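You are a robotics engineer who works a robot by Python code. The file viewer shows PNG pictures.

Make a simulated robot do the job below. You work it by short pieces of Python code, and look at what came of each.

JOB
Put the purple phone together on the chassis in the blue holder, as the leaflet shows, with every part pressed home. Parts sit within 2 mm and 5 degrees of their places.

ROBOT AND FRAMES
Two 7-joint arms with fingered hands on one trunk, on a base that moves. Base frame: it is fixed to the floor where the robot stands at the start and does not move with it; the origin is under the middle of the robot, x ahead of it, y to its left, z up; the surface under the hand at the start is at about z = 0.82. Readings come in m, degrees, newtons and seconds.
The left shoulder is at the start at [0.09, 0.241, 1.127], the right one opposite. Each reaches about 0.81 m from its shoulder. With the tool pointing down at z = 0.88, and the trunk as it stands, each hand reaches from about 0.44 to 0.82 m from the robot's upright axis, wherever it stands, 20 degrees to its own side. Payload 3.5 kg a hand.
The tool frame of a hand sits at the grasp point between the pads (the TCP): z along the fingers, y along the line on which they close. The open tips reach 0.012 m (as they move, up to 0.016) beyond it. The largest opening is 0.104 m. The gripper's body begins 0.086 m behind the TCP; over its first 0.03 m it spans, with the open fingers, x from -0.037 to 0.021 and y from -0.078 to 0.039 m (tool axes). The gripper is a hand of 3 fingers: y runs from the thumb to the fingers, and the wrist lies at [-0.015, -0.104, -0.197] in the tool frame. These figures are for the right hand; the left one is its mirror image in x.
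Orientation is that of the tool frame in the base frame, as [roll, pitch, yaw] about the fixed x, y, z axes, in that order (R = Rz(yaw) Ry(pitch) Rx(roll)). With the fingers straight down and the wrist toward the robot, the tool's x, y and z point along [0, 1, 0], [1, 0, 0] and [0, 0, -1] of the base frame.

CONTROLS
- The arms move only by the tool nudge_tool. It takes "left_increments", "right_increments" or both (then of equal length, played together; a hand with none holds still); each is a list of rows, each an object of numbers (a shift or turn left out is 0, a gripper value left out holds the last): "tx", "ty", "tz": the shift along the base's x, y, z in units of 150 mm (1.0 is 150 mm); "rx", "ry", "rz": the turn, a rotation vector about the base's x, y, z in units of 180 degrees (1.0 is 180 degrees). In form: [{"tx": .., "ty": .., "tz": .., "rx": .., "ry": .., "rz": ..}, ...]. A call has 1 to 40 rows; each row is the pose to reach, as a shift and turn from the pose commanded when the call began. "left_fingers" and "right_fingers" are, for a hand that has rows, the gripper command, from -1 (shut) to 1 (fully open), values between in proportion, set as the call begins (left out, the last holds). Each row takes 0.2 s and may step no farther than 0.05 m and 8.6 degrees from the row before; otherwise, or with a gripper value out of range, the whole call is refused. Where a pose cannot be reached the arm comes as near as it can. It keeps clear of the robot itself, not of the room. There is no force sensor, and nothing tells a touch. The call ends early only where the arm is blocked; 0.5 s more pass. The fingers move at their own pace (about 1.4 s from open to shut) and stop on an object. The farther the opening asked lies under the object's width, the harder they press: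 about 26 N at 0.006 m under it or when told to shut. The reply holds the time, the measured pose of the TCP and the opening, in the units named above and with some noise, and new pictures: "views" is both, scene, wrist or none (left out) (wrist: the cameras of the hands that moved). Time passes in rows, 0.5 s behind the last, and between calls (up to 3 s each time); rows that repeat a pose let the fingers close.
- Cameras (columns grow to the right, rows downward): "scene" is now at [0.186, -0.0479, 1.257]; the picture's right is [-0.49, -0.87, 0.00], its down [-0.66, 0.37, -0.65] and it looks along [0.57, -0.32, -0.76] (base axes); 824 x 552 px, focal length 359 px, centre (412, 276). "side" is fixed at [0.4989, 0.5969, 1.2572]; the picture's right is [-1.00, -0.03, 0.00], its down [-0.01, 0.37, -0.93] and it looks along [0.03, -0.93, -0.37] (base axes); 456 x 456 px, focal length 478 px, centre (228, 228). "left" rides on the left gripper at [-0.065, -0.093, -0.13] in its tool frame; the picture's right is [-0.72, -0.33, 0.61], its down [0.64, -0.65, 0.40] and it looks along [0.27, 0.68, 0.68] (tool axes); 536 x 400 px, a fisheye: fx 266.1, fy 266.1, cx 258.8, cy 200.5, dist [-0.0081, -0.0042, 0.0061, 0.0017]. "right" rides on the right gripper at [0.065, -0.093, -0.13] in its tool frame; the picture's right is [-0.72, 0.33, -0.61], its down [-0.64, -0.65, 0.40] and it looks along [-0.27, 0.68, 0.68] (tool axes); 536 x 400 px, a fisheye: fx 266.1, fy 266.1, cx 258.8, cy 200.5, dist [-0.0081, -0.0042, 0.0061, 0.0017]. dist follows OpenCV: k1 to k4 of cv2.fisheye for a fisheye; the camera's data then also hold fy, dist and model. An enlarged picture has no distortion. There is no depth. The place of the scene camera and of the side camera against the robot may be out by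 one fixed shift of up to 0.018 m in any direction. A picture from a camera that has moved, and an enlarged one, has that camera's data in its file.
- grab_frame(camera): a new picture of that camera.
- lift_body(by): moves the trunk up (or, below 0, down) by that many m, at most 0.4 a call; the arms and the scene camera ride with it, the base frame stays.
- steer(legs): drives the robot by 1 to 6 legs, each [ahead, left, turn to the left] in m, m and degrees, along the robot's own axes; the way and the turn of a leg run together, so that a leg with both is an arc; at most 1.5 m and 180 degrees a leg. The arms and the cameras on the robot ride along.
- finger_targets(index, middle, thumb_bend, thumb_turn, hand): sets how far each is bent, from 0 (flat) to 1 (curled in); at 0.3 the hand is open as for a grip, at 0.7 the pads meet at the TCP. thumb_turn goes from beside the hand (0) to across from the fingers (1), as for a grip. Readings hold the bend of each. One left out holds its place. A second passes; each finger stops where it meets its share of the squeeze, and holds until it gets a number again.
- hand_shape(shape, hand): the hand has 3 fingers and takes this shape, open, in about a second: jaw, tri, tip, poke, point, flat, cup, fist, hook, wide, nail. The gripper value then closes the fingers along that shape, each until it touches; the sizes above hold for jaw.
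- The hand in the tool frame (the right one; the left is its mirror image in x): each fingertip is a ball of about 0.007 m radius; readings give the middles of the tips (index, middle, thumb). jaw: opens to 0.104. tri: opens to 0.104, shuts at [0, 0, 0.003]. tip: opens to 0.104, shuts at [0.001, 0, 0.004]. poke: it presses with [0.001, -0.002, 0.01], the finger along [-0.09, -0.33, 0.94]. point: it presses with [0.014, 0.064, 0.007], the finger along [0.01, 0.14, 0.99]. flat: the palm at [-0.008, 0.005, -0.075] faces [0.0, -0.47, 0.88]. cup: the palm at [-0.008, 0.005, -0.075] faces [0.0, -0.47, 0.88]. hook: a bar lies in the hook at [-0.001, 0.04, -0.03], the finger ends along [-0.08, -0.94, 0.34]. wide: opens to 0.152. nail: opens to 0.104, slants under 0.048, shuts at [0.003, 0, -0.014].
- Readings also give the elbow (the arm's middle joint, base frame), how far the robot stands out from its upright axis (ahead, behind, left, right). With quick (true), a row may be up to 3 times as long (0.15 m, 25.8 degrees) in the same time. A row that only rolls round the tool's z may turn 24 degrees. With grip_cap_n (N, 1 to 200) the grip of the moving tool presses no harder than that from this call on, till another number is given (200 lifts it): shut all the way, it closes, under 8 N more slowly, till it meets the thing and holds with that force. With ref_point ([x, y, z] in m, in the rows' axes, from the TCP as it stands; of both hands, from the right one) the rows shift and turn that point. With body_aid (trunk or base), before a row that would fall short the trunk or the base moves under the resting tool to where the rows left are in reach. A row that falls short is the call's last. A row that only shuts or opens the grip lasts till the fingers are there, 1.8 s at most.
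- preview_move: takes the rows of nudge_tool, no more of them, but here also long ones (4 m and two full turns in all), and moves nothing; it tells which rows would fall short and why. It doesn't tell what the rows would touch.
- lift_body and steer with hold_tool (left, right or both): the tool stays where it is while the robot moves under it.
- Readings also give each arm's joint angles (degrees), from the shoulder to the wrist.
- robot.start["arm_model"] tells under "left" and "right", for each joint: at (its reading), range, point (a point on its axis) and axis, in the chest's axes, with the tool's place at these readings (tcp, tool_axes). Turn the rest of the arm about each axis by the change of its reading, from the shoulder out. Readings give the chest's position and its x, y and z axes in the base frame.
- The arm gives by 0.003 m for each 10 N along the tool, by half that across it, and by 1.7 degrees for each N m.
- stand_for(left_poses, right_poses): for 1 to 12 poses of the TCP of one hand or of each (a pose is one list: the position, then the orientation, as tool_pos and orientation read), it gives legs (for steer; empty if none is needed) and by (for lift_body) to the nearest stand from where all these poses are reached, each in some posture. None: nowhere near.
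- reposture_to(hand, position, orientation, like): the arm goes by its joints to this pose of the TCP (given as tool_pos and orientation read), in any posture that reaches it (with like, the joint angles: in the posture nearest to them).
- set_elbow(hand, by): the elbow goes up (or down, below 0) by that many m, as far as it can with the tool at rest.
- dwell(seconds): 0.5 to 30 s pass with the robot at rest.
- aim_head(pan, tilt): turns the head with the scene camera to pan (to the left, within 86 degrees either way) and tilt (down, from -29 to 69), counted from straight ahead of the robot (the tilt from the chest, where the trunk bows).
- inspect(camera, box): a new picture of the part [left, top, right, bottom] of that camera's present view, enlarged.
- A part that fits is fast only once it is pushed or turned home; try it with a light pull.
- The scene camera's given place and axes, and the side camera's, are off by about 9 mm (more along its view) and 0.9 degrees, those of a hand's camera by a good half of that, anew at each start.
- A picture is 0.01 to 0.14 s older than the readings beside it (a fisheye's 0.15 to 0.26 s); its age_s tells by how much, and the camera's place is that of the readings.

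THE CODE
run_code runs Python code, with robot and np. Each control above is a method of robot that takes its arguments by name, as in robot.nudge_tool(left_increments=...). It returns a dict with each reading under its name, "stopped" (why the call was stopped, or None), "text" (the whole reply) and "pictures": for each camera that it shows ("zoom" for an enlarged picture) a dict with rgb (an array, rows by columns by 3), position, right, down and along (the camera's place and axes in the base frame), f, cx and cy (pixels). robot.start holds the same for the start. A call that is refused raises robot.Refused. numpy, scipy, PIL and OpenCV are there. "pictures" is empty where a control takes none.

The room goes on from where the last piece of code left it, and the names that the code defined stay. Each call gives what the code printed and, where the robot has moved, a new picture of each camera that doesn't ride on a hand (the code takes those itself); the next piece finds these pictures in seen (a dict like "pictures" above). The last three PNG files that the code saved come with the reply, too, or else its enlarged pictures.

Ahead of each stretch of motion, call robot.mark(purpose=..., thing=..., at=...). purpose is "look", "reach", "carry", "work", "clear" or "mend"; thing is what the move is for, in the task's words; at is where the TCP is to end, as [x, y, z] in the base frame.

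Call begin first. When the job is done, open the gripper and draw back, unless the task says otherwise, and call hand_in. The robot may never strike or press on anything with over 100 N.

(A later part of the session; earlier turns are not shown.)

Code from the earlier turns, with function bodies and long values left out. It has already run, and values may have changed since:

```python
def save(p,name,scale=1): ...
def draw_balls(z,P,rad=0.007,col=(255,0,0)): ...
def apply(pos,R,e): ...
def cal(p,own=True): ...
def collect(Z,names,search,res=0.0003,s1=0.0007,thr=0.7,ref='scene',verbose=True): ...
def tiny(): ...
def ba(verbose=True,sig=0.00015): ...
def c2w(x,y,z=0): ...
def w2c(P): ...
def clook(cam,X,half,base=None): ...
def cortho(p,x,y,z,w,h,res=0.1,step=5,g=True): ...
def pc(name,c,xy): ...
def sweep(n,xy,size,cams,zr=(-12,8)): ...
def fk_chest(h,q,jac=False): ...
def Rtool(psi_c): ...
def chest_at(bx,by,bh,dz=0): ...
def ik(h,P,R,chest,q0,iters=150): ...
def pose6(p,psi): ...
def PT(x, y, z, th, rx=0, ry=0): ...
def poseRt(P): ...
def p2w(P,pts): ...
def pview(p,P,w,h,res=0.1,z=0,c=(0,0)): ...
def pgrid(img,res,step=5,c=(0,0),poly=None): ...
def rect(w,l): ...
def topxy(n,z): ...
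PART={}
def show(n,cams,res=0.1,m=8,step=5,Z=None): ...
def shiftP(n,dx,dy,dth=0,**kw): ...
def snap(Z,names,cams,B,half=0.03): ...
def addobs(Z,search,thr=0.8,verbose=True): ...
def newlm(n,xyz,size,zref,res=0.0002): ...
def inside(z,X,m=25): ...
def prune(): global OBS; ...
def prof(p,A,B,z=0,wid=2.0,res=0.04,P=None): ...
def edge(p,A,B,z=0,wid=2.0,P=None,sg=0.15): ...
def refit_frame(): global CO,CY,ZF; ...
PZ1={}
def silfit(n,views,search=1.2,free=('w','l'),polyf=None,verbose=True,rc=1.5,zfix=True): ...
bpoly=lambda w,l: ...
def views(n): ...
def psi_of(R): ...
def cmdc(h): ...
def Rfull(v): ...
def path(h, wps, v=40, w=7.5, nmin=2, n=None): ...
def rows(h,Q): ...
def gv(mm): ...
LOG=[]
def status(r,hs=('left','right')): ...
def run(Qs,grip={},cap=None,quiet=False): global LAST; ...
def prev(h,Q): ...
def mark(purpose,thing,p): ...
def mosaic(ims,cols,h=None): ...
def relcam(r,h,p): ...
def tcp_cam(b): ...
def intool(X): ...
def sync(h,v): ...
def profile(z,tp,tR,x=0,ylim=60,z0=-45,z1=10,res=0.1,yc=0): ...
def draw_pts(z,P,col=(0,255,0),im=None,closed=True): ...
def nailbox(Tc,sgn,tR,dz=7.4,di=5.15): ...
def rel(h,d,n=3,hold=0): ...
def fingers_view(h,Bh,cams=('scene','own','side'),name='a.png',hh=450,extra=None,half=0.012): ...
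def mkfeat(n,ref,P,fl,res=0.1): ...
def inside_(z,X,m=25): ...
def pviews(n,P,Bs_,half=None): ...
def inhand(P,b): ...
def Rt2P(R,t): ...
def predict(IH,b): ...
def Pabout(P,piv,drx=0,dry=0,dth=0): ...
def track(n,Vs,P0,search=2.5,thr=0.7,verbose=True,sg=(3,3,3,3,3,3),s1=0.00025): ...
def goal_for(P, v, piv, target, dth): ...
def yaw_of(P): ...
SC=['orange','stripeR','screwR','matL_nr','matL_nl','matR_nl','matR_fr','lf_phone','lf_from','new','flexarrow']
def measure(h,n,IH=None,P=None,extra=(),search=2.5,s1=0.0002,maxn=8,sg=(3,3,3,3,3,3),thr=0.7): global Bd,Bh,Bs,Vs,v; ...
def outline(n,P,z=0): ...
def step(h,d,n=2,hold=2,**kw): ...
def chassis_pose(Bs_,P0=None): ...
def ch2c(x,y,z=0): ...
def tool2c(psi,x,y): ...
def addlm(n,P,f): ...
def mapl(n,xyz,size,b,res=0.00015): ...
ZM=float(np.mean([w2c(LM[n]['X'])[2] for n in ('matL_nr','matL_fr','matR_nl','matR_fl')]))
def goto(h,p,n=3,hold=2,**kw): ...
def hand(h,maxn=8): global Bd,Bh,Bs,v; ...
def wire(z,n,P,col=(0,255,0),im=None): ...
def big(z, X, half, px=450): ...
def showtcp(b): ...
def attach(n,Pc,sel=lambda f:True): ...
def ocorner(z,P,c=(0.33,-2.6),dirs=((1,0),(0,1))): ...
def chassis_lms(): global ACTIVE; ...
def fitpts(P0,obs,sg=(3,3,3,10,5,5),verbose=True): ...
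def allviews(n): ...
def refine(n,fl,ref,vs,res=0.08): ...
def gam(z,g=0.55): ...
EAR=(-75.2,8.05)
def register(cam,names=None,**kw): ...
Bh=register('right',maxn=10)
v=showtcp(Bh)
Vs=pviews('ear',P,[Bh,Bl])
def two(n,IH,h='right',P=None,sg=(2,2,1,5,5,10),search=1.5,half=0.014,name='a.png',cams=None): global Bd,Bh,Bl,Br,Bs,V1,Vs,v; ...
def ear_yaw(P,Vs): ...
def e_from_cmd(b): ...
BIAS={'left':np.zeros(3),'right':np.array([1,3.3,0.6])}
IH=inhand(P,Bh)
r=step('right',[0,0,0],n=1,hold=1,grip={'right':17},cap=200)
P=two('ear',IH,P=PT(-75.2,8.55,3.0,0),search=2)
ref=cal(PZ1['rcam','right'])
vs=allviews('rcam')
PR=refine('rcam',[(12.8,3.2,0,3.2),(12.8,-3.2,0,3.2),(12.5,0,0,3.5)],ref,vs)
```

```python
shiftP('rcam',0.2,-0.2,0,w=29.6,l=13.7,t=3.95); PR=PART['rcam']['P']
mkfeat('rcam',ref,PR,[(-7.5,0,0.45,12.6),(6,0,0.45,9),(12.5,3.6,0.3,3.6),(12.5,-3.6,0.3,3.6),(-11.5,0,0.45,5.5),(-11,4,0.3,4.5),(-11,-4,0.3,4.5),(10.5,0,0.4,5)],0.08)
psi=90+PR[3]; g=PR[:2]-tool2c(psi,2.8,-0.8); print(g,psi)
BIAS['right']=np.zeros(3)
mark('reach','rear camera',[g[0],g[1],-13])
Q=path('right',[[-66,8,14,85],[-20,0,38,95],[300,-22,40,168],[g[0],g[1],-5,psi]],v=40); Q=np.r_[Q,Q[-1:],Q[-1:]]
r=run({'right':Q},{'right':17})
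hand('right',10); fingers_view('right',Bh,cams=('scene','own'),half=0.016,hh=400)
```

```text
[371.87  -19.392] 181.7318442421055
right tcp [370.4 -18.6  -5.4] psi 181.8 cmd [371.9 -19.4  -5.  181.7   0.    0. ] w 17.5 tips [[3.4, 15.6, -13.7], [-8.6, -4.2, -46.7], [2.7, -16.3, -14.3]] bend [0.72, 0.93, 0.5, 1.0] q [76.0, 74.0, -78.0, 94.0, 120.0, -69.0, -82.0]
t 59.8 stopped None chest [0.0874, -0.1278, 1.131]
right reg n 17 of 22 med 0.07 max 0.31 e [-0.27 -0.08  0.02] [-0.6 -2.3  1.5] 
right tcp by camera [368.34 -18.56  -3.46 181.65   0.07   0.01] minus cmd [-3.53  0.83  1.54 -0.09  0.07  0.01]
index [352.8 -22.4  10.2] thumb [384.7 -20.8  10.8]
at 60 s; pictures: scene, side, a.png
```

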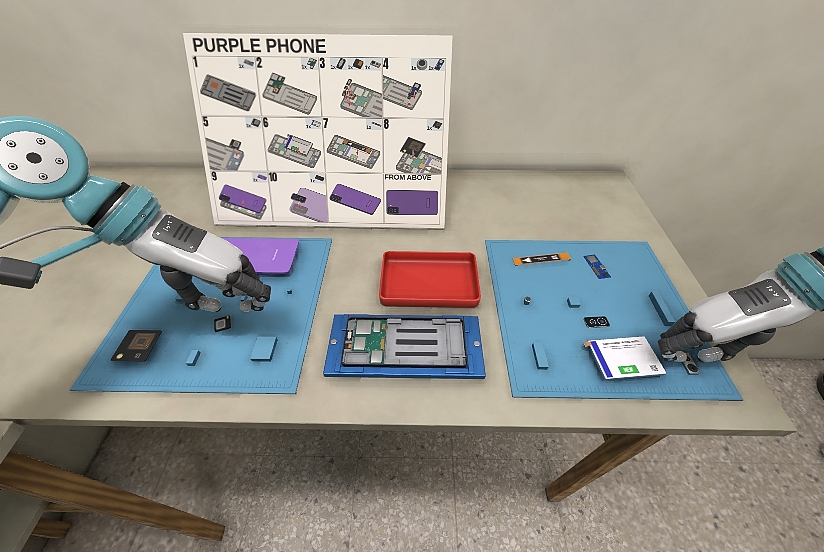

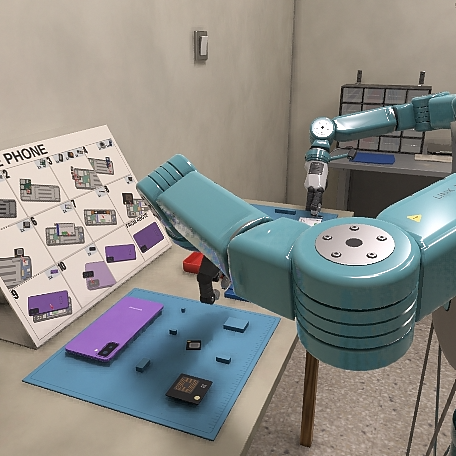

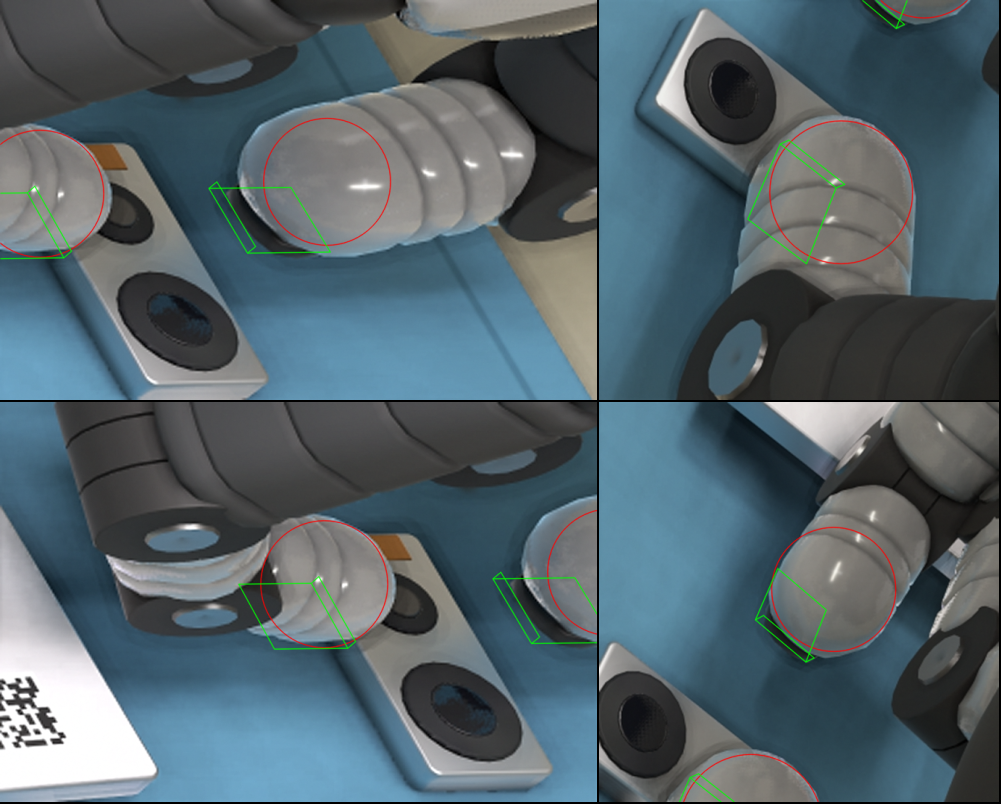

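```python
c=cmdc('right'); BIAS['right']=np.array([-1.5,0.4,0.8])
Q=path('right',[c+[1.8,-0.2,-2.5,0,0,0],c+[2.0,-0.3,-9.2,0,0,0]],n=4); Q=np.r_[Q,Q[-1:],Q[-1:]]
r=run({'right':Q},quiet=True)
hand('right',10); fingers_view('right',Bh,cams=('scene','own'),half=0.016,hh=330)
```

```text
right reg n 17 of 22 med 0.08 max 0.34 e [-0.04  0.02 -0.05] [ 0.1 -1.5  0.2] 
right tcp by camera [372.13 -19.59 -11.91 181.78   0.02   0.13] minus cmd [-1.74  0.11  2.29  0.05  0.02  0.13]
index [356.7 -23.5   1.8] thumb [388.5 -21.8   2.4]
at 61 s; pictures: scene, side, a.png
```

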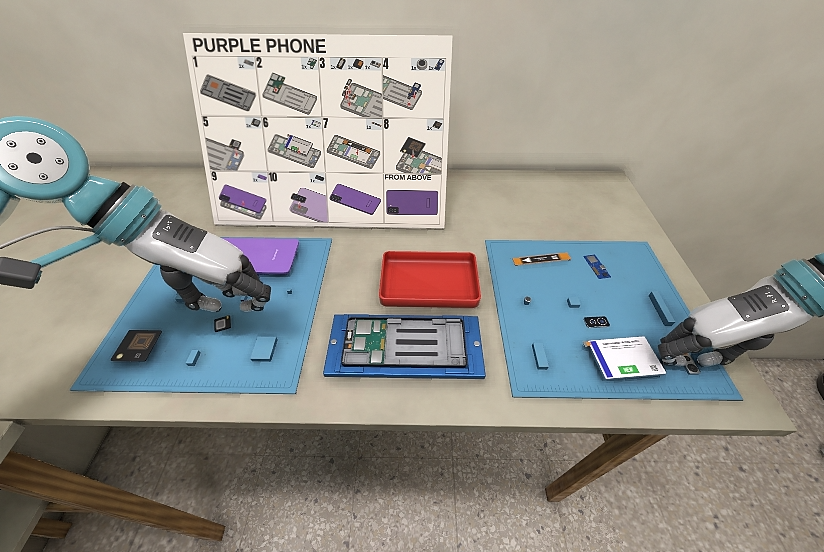

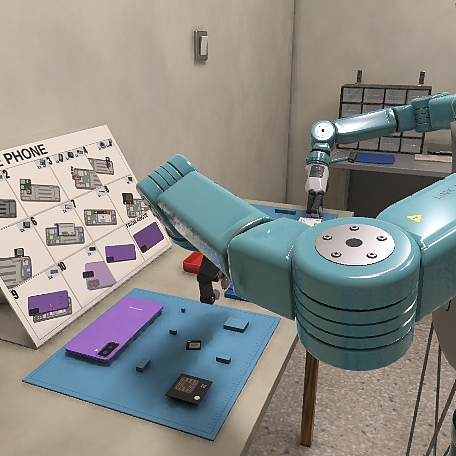

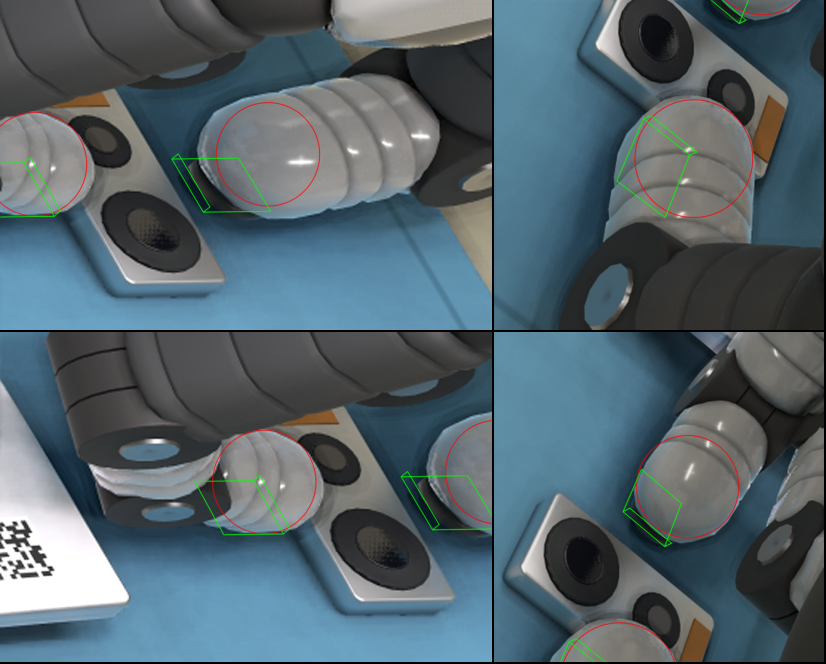

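```python
BIAS['right']=np.array([-1.5,0.1,2.0])
r=step('right',[0,0,-1.8],n=1,hold=2)
hand('right',10)
if -15.3<v[2]<-13.2 and abs(v[0]-372)<1.8:
    r=step('right',[0,0,0],n=1,hold=3,grip={'right':0},cap=4); status(r,['right'])
    P=measure('right','rcam',P=PR,search=3,sg=(2,2,1,5,3,3),maxn=10)
    V1=[big(z,c2w(*P[:3]),0.02,500) for z in Vs[:2]]
    save(mosaic([wire(z,'rcam',P) for z in V1],3,500),'a.png')
```

```text
right reg n 10 of 13 med 0.07 max 0.19 e [ 0.03  0.07 -0.  ] [ 0.3 -1.2  0.5] 
right tcp by camera [373.01 -19.72 -13.93 181.75   0.02   0.13] minus cmd [-0.86 -0.03  2.07  0.02  0.02  0.13]
right tcp [374.1 -19.3 -14.8] psi 181.8 cmd [373.9 -19.7 -16.  181.7   0.    0. ] w 9.8 tips [[2.7, 10.2, -14.2], [-7.8, -4.7, -54.3], [2.4, -14.0, -15.1]] bend [0.74, 0.97, 0.5, 1.0] q [74.0, 74.0, -78.0, 93.0, 120.0, -68.0, -84.0]
t 63.3 stopped None chest [0.0873, -0.1277, 1.131]
right reg n 10 of 13 med 0.07 max 0.16 e [ 0.02 -0.   -0.04] [ 0.4 -2.2  0.3] 
right tcp by camera [372.73 -19.95 -13.69 181.74   0.02   0.11] minus cmd [-1.14 -0.26  2.31  0.01  0.02  0.11]
rcam pose [374.41 -22.2   -5.23  91.92  -0.09  -0.28] sd [0.04 0.04 0.05 0.22 1.09 0.26] {'scene0': '5/5 0.03', 'right1': '5/6 0.13', 'side2': '2/2 0.17'}
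at 63 s; pictures: scene, side, a.png
```

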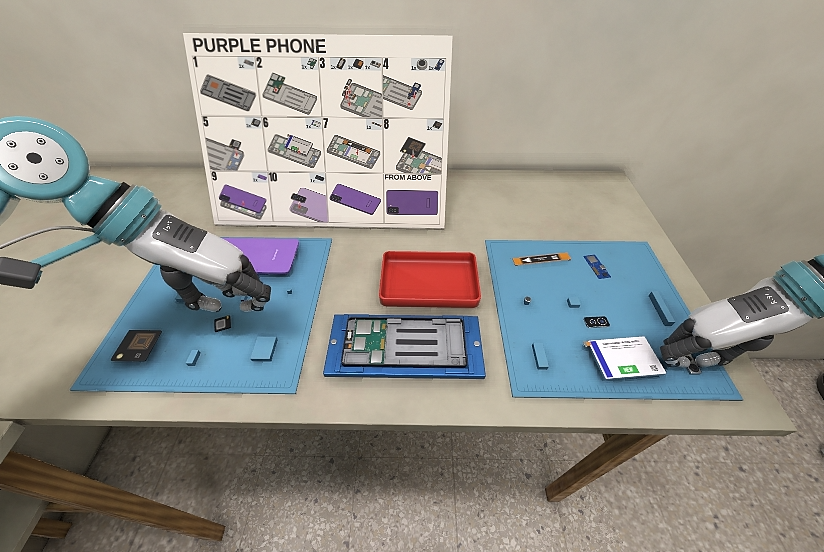

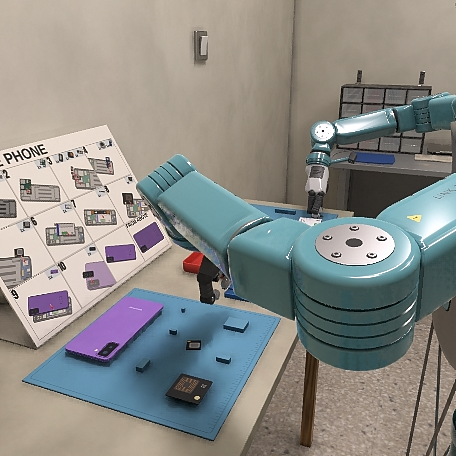

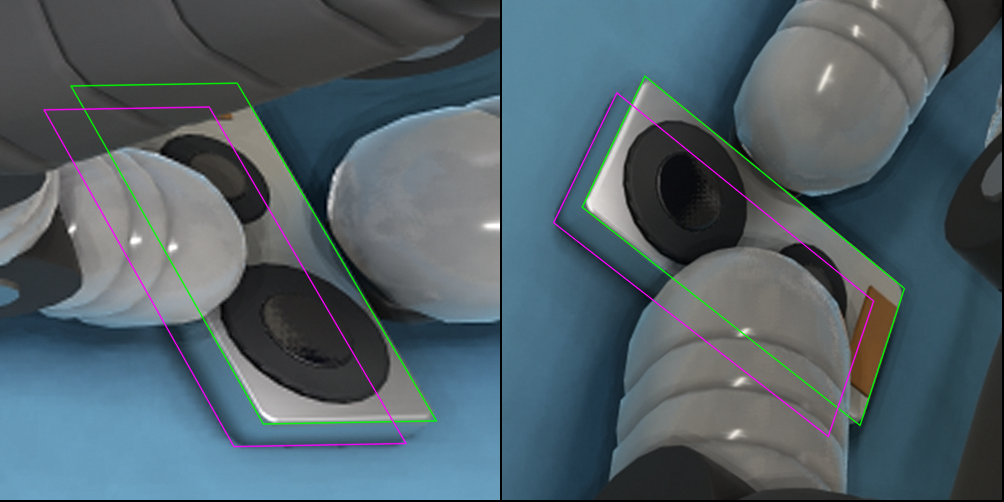

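```python
P[4:6]=0; IH=inhand(P,Bh); RC=(-61.9,-25.35)
Bs=register('scene',SC,maxn=5,verbose=False); PC=chassis_pose([Bs]); chassis_lms()
tgt=ch2c(*RC); G=goal_for(P,v,[0,0,-3.95],[tgt[0],tgt[1],6.0],PC[3]-P[3]); G[:3]-=[0.6,0.6,0.5]; print(G)
c=cmdc('right'); BIAS['right']=np.array([0.6,1.2,0.6])
mark('carry','rear camera',G)
def tail(G,dz=(7,4.5,2.6,1.2,0.4,0,0)): return np.array([np.r_[G[:2],G[2]+d,G[3],0,0] for d in dz])
Q=np.r_[path('right',[c+[0,0,10,0,0,0],[345,-20,24,176],[100,-24,30,118],[G[0]+22,G[1],G[2]+20,G[3]+3],[G[0],G[1],G[2]+10,G[3]]],v=40),tail(G)]
r=run({'right':Q})
P=two('rcam',IH,half=0.022,sg=(2,2,1,5,10,5)); print(ch2c(*RC))
```

```text
chassis pose [-0.44  0.39 -0.02  0.09 -0.    0.03] sd [0.02 0.03 0.03 0.03 0.02 0.02] {'scene0': '16/16 0.13', 'scene1': '11/11 0.03'}
[-60.6001 -24.0498   0.9979  89.9196]
right tcp [-62.  -23.9   0.2] psi 90.0 cmd [-60.6 -24.    1.   89.9   0.    0. ] w 9.7 tips [[2.7, 10.2, -14.2], [-7.8, -4.7, -54.3], [2.4, -14.0, -15.1]] bend [0.74, 0.98, 0.5, 1.0] q [75.0, -0.0, -86.0, 104.0, 28.0, -105.0, 94.0]
t 68.0 stopped None chest [0.0878, -0.1265, 1.1299]
right tcp by camera [-59.83 -23.02   1.68  90.1   -0.29  -0.02] minus cmd [ 0.77  1.03  0.68  0.18 -0.29 -0.02]
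predicted [-62.12 -24.58  10.14   0.27  -0.4    0.01]
rcam pose [-62.23 -24.71   9.17   0.61   1.09  -7.41] sd [0.06 0.04 0.06 0.16 0.86 0.23] {'right0': '5/6 0.12', 'left1': '8/8 0.11'}
[-62.2966 -25.0546   0.0121]
at 68 s; pictures: scene, side, a.png
```

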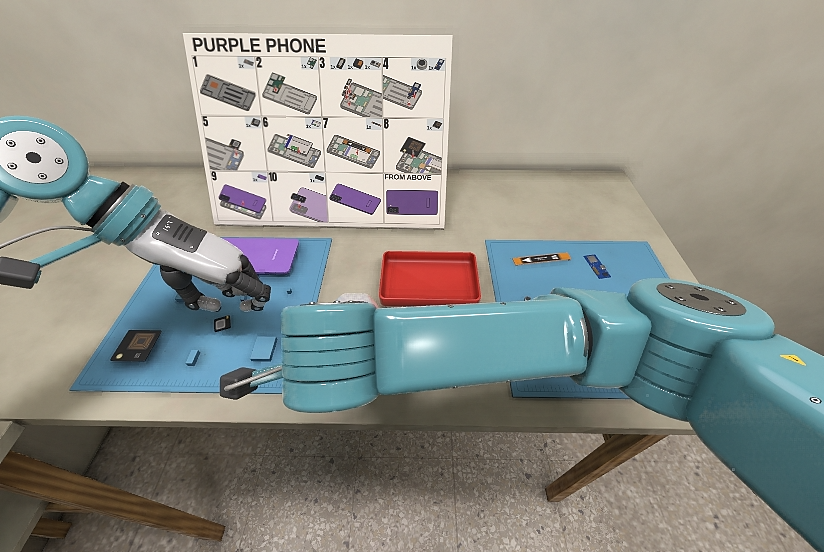

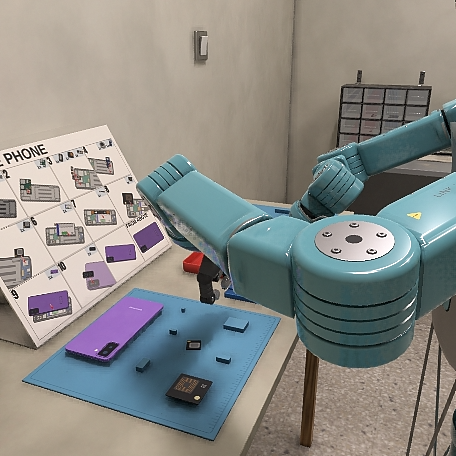

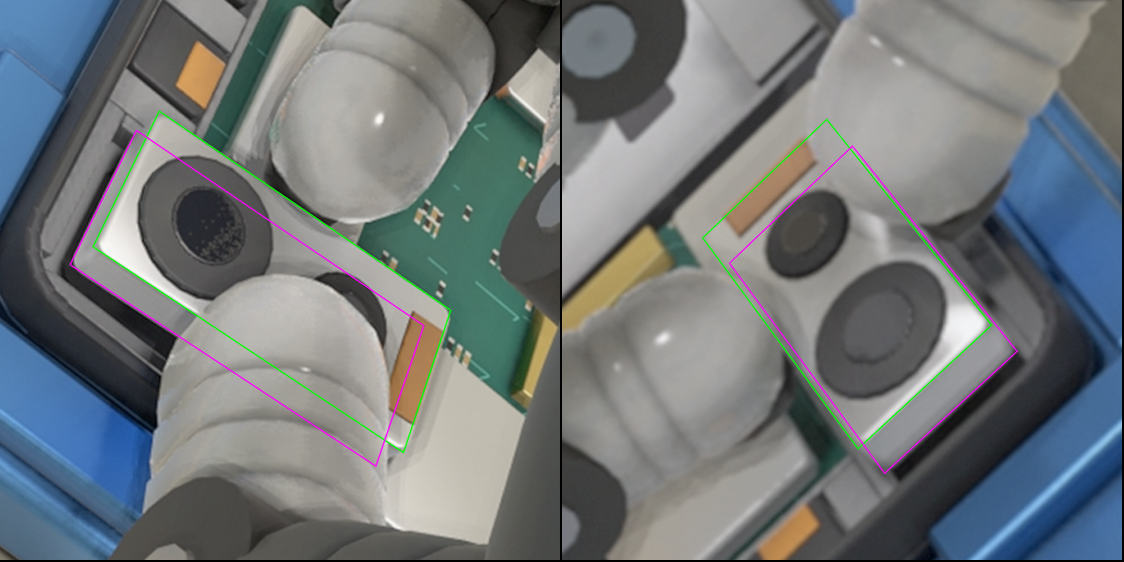

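```python
IH=inhand(P,Bh); BIAS['right']=np.array([0.7,0.9,0.6])
r=step('right',[-0.5,-0.3,-2.6,-0.5],n=3,hold=2)
P=two('rcam',IH,half=0.022,sg=(2,2,1,5,10,5)); print(ch2c(*RC)); print(w2c(outline('rcam',P,-3.95)).round(2))
```

```text
right tcp by camera [-60.2  -23.95  -0.71  89.57  -0.31   0.02] minus cmd [ 0.9   0.4   0.89  0.15 -0.31  0.02]
predicted [-62.62 -25.61   6.78   0.08   1.07  -7.37]
rcam pose [-62.89 -25.83   6.89   1.     4.29  -5.95] sd [0.06 0.04 0.06 0.18 0.84 0.24] {'right0': '5/5 0.07', 'left1': '8/8 0.10'}
[-62.2966 -25.0546   0.0121]
[[-77.03 -32.61   0.93]
 [-47.59 -32.1    4.  ]
 [-47.94 -18.44   5.02]
 [-77.37 -18.96   1.95]]
at 69 s; pictures: scene, side, a.png
```

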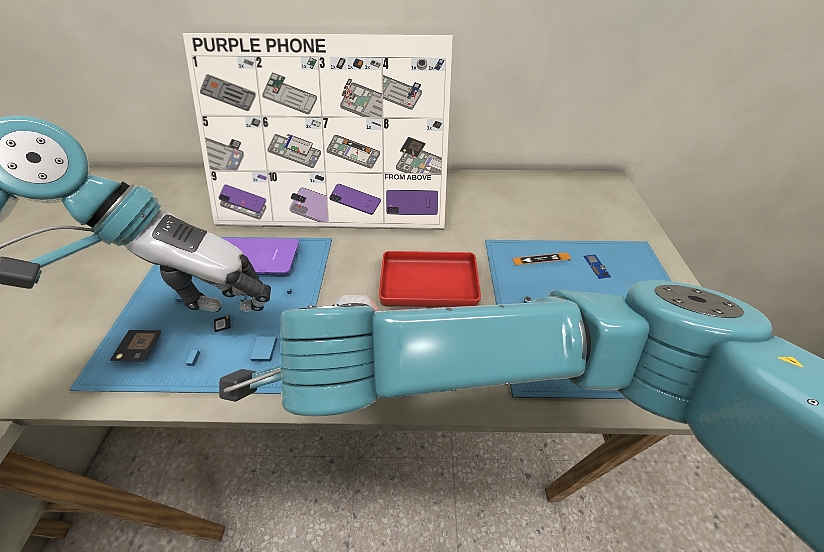

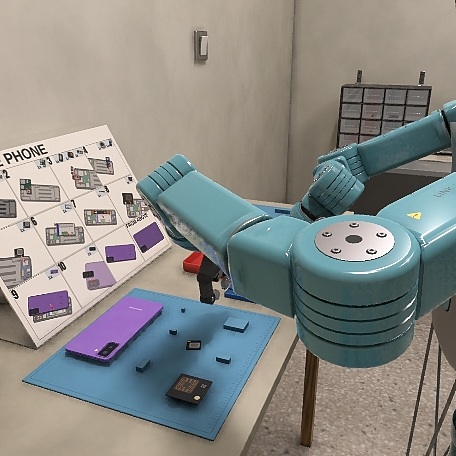

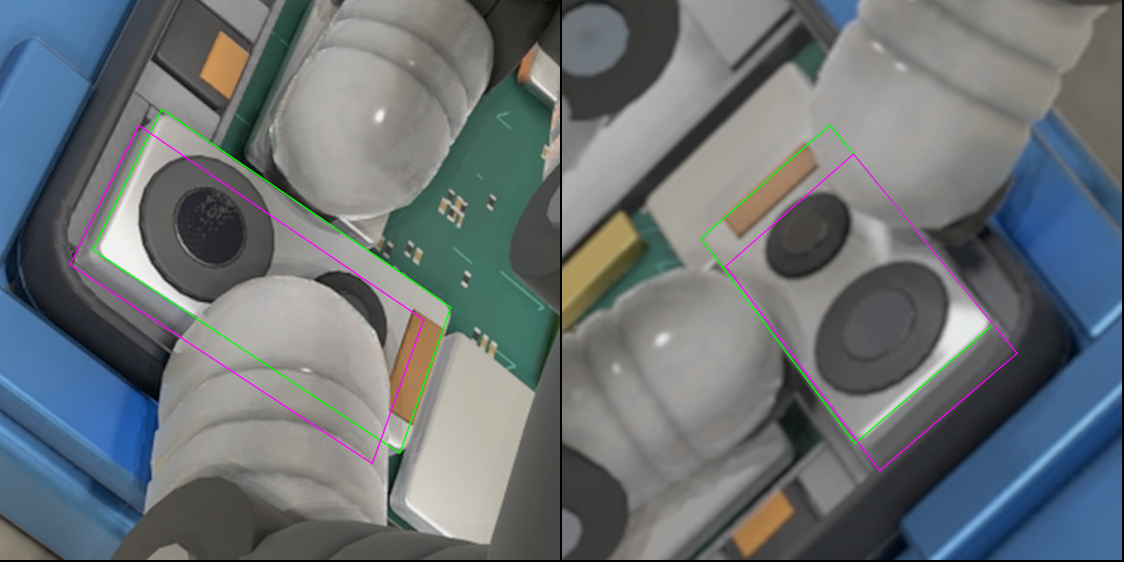

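```python
r=step('right',[0,0,0],n=1,hold=1,grip={'right':16},cap=200); status(r,['right'])
P=two('rcam',IH,P=PT(-62.4,-25.2,3.95,0),half=0.022,search=2,sg=(2,2,2,5,10,5)); print(ch2c(*RC)); print(w2c(outline('rcam',P,-3.95)).round(2))
```

```text
right tcp [-62.5 -25.3  -2.9] psi 89.5 cmd [-61.1 -24.3  -1.6  89.4   0.    0. ] w 16.5 tips [[3.3, 16.5, -13.5], [-7.5, -4.3, -48.2], [1.9, -16.1, -15.0]] bend [0.73, 0.94, 0.5, 1.0] q [75.0, -0.0, -86.0, 104.0, 28.0, -105.0, 94.0]
t 70.4 stopped None chest [0.0878, -0.1265, 1.1299]
right tcp by camera [-60.48 -24.03  -0.73  89.6   -0.3   -0.  ] minus cmd [ 0.62  0.32  0.88  0.18 -0.3  -0.  ]
rcam pose [-62.45 -25.57   3.9    0.91   1.18  -0.16] sd [0.07 0.04 0.07 0.16 0.74 0.21] {'right0': '5/5 0.15', 'left1': '8/8 0.07'}
[-62.2966 -25.0546   0.0121]
[[-77.13 -32.57  -0.23]
 [-47.53 -32.1   -0.15]
 [-47.75 -18.4    0.13]
 [-77.35 -18.87   0.05]]
at 70 s; pictures: scene, side, a.png
```

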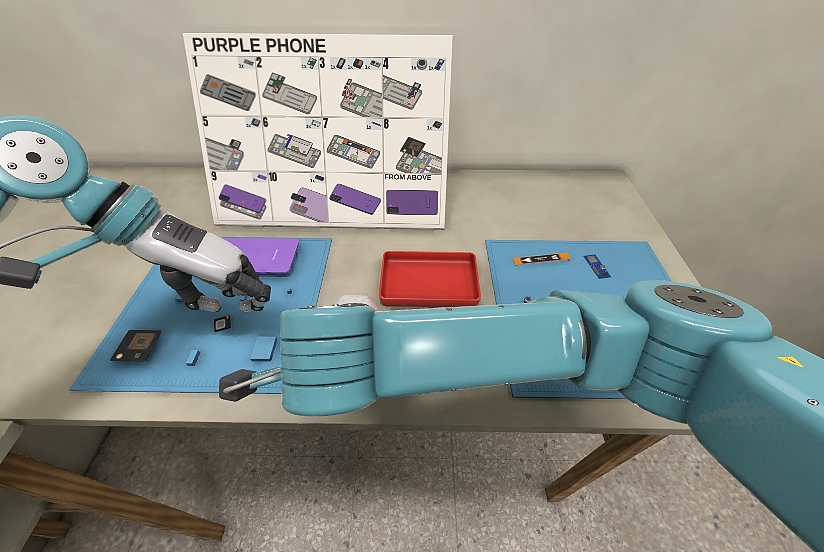

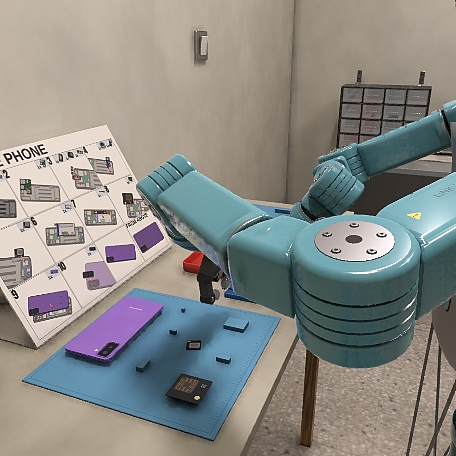

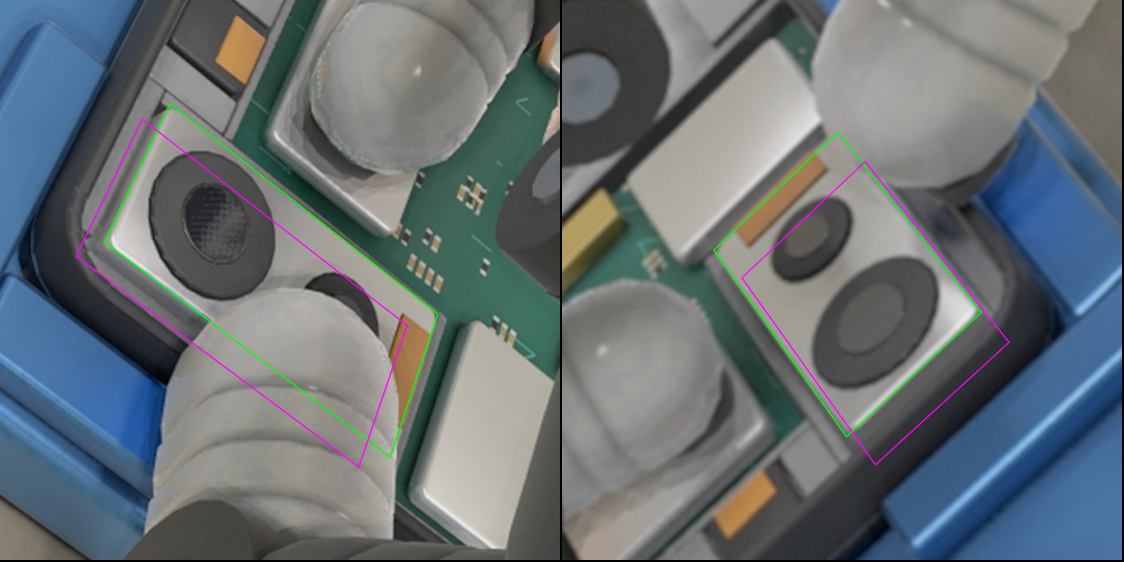

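```python
PRC=P.copy()
mark('work','rear camera',[-61.5,-26,10])
r=run({'right':path('right',[[-61.3,-25,14,90],[-61.8,-26,30,90]],n=3)},quiet=True)
r=robot.hand_shape(shape='poke',hand='right'); LAST=r; status(r,['right'])
Q=np.array([[-61.8,-26,z,90,0,0] for z in (27,22,18.5,17.5,17.5)])
r=run({'right':Q})
Bl=register('left',maxn=10,verbose=False); Br=register('right',maxn=10); v=showtcp(Br); Bh=Br
tp,tR=tcp_cam(Br); T=tp+np.array(LAST['right_fingertips'])@tR.T; print(w2c(T[0]).round(1))
V1=[gam(big(clook(b['cam'],T[0],0.02,b),T[0]-[0,0,.003],0.018,560),0.7) for b in (Br,Bl)]
save(mosaic([draw_balls(z,T[:1]) for z in V1],2),'a.png')
```

```text
right tcp [-61.  -26.4  28.3] psi 90.0 cmd [-61.8 -26.   30.   90.    0.    0. ] w 0.1 tips [[1.5, 3.8, 4.2], [-9.2, -4.5, -42.4], [13.7, 2.1, -37.8]] bend [0.68, 0.9, 1.0, 0.91] q [78.0, -1.0, -84.0, 106.0, 32.0, -108.0, 94.0]
t 73.0 stopped None chest [0.0877, -0.1265, 1.1302]
right tcp [-62.  -25.6  17.1] psi 89.9 cmd [-61.8 -26.   17.5  90.    0.    0. ] w 0.1 tips [[2.5, -0.9, 2.9], [-8.4, -4.5, -46.8], [5.6, -3.3, -40.8]] bend [0.71, 0.93, 1.0, 1.0] q [78.0, -1.0, -86.0, 105.0, 31.0, -106.0, 95.0]
t 74.4 stopped None chest [0.0876, -0.126, 1.1311]
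right reg n 10 of 15 med 0.05 max 0.11 e [-0.01  0.04 -0.01] [ 1.4 -1.3  0.4] 
right tcp by camera [-61.81 -24.26  18.6   90.12  -0.27   0.01] minus cmd [-0.01  1.74  1.1   0.12 -0.27  0.01]
[-64.3 -25.2  15.7]
at 74 s; pictures: scene, side, a.png
```

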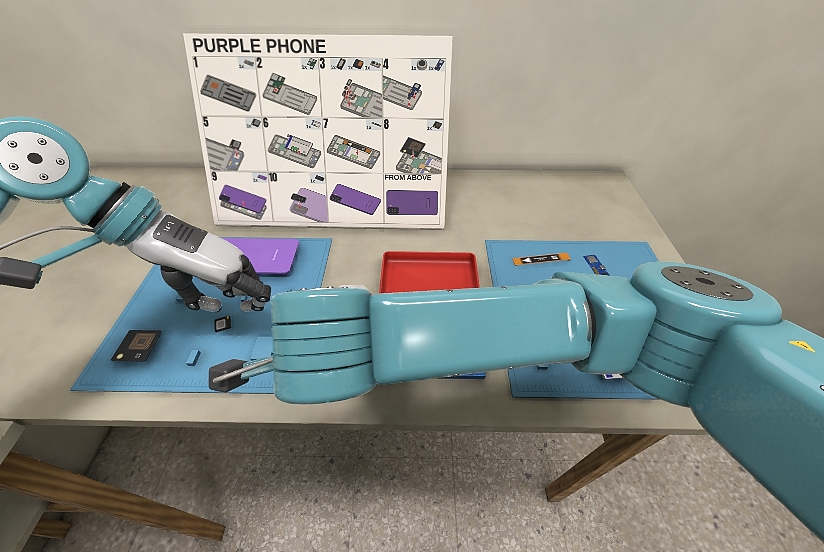

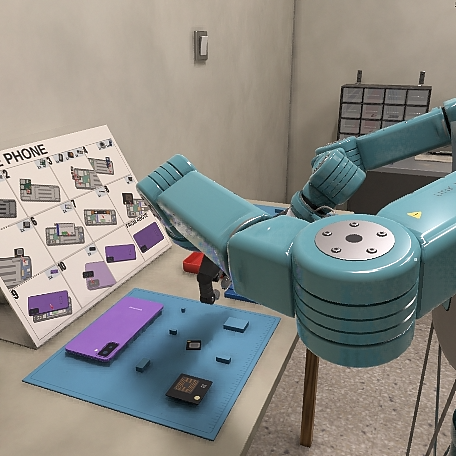

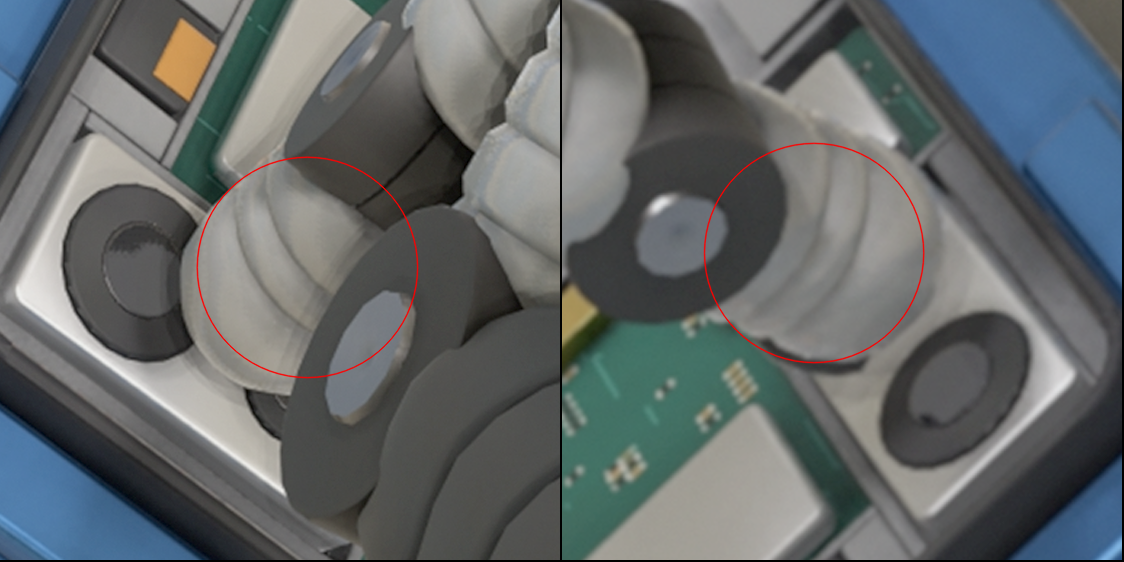

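```python
BIAS['right']=np.array([0.3,1,3])
Q=np.array([[-60.6,-26,z,90,0,0] for z in (15,12.5,10.5,10,10)])
r=run({'right':Q})
Br=register('right',maxn=10); v=showtcp(Br); Bh=Br
tp,tR=tcp_cam(Br); T=tp+np.array(LAST['right_fingertips'])@tR.T; print(w2c(T[0]).round(1))
Bl=register('left',maxn=10,verbose=False)
V1=[gam(big(clook(b['cam'],T[0],0.02,b),T[0]-[0,0,.003],0.018,560),0.7) for b in (Br,Bl)]
save(mosaic([draw_balls(z,T[:1]) for z in V1],2),'a.png')
P,ob=track('rcam',pviews('rcam',PRC,[Br,Bl]),PRC,search=1.5)
```

```text
right tcp [-62.  -24.3  14.9] psi 90.0 cmd [-60.6 -26.   10.   90.    0.    0. ] w 0.1 tips [[3.1, -1.7, 2.3], [-8.4, -4.5, -46.8], [5.6, -3.3, -40.8]] bend [0.71, 0.93, 1.0, 1.0] q [78.0, -0.0, -86.0, 105.0, 30.0, -105.0, 95.0]
t 75.6 stopped None chest [0.0871, -0.1261, 1.1312]
right reg n 10 of 22 med 0.04 max 0.11 e [-0.06 -0.08 -0.01] [1.4 0.9 0.5] 
right tcp by camera [-60.21 -23.18  16.09  90.05  -0.     0.24] minus cmd [ 0.39  2.82  6.09  0.05 -0.    0.24]
[-63.3 -24.9  13.8]
rcam pose [-62.24 -25.93   3.99  -0.4    1.3   -0.63] sd [0.06 0.14 0.3  0.77 1.1  1.64] {'right0': '4/4 0.09', 'left1': '4/4 0.11'}
at 76 s; pictures: scene, side, a.png
```

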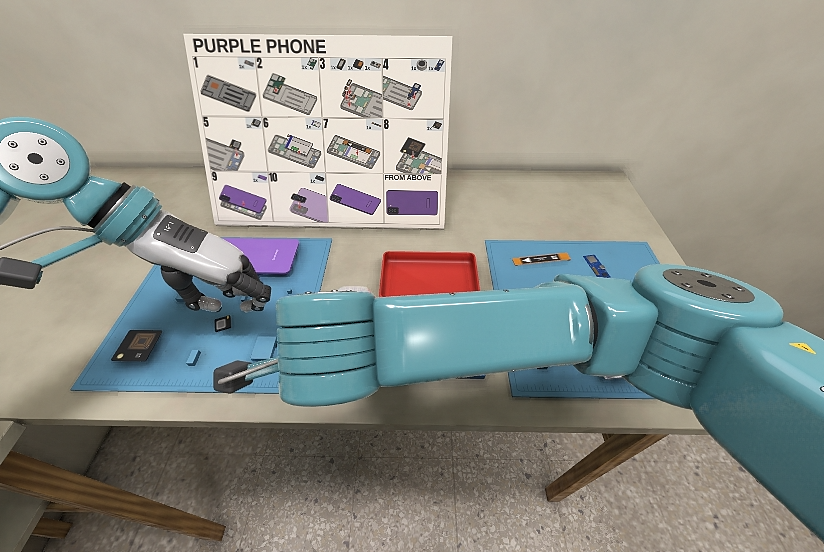

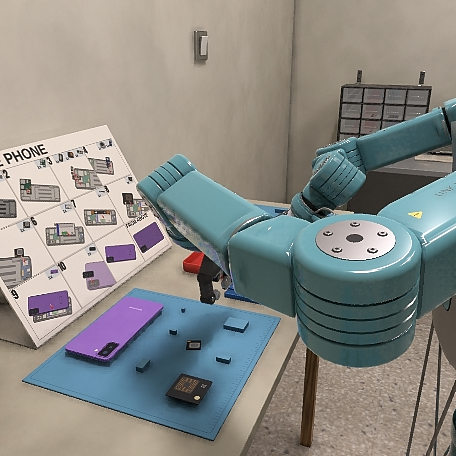

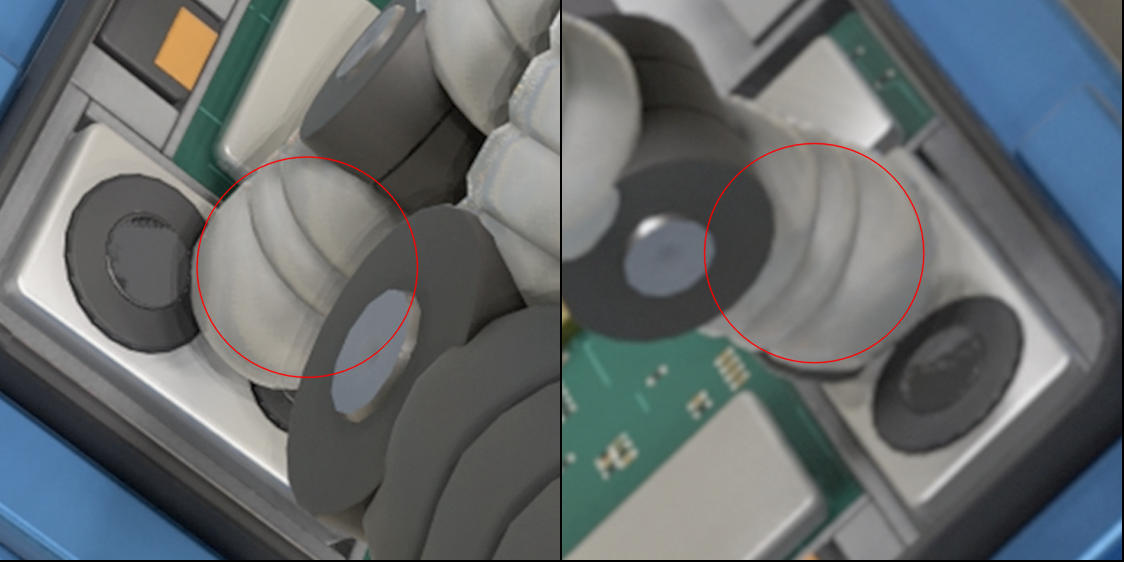

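```python
def presspath(h,x,y,z,zup=None,psi=None,hold=1):
    c=cmdc(h); psi=c[3] if psi is None else psi; zup=zup or z+11
    Q=path(h,[[c[0],c[1],max(zup-1,c[2]),c[3]],[x,y,zup,psi]],v=18) if c[2]<zup-2 else path(h,[[x,y,zup,psi]],v=25)
    return np.r_[Q,[[x,y,z+d,psi,0,0] for d in (7.5,4.5,2,0.3,0)+(0,)*hold]]
def presscheck(h,parts=(),cams=('right','left')):
    global Bl,Br,Bh,v,T,Bs
    Bl=register('left',maxn=10,verbose=False); Br=register('right',maxn=10,verbose=False); Bh=Bl if h=='left' else Br; v=showtcp(Bh)
    if 'scene' in cams: Bs=register('scene',SC,maxn=5,verbose=False)
    bs=[{'scene':Bs,'left':Bl,'right':Br}[c] for c in cams]
    tp,tR=tcp_cam(Bh); T=tp+np.array(LAST[h+'_fingertips'])@tR.T; print('tip',w2c(T[0]).round(1))
    V1=[gam(big(clook(b['cam'],T[0],0.02,b),T[0]-[0,0,.004],0.018,450),0.7) for b in bs]
    save(mosaic([draw_balls(z,T[:1]) for z in V1],3),'a.png')
mark('work','front camera',[-71.2,-10.6,9.6])
r=run({'right':presspath('right',-71.2,-10.6,9.6)})
presscheck('right')
```

```text
right tcp [-71.7  -9.9  12.6] psi 90.0 cmd [-71.2 -10.6   9.6  90.    0.    0. ] w 0.1 tips [[2.0, -1.2, 2.3], [-8.4, -4.5, -46.8], [5.6, -3.3, -40.8]] bend [0.71, 0.93, 1.0, 1.0] q [81.0, -2.0, -88.0, 100.0, 34.0, -101.0, 96.0]
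t 78.1 stopped None chest [0.0874, -0.126, 1.1309]
right tcp by camera [-70.98  -8.81  14.08  90.08  -0.08   0.29] minus cmd [ 0.22  1.79  4.48  0.08 -0.08  0.29]
tip [-73.  -10.   11.8]
at 78 s; pictures: scene, side, a.png
```

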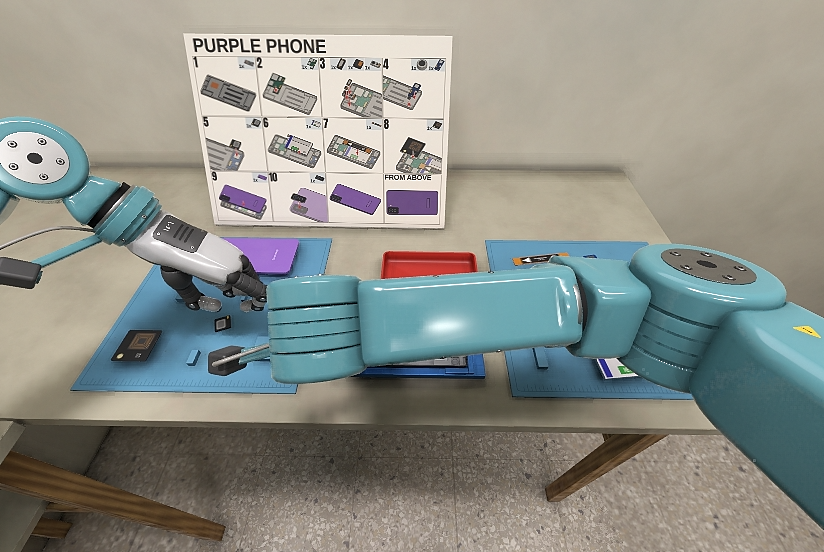

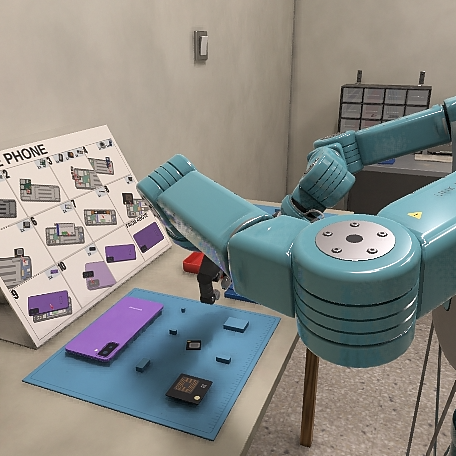

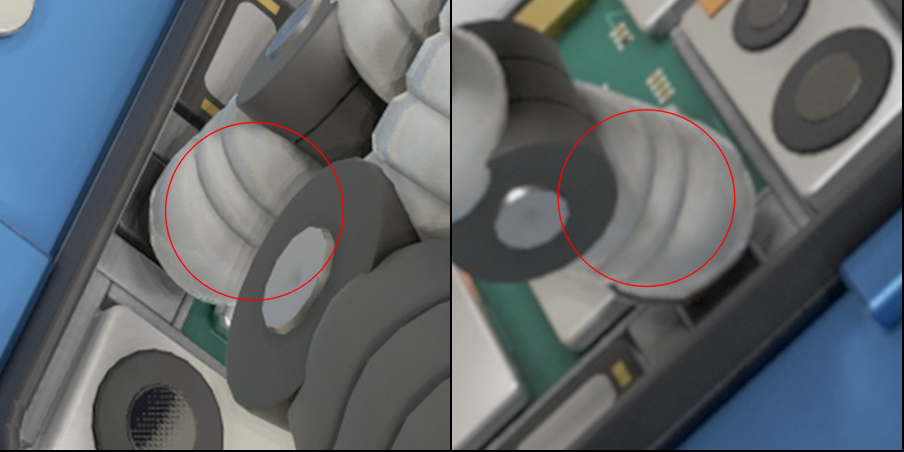

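```python
r=run({'right':np.array([[-71.2,-10.6,8.2,90,0,0]]*2)},quiet=True)
mark('work','earpiece',[-71.6,6.5,8.2])
r=run({'right':presspath('right',-71.6,6.5,8.2,zup=20)})
presscheck('right')
```

```text
right tcp [-71.7   7.9  14.2] psi 90.0 cmd [-71.6   6.5   8.2  90.    0.    0. ] w 0.1 tips [[2.1, -1.8, 1.9], [-8.4, -4.5, -46.8], [5.6, -3.3, -40.8]] bend [0.71, 0.93, 1.0, 1.0] q [84.0, -1.0, -90.0, 97.0, 36.0, -96.0, 96.0]
t 81.2 stopped None chest [0.0873, -0.1281, 1.1314]
right tcp by camera [-70.85   9.19  13.42  90.1    0.07   0.32] minus cmd [0.75 2.69 5.22 0.1  0.07 0.32]
tip [-73.    7.4  11.5]
at 81 s; pictures: scene, side, a.png
```

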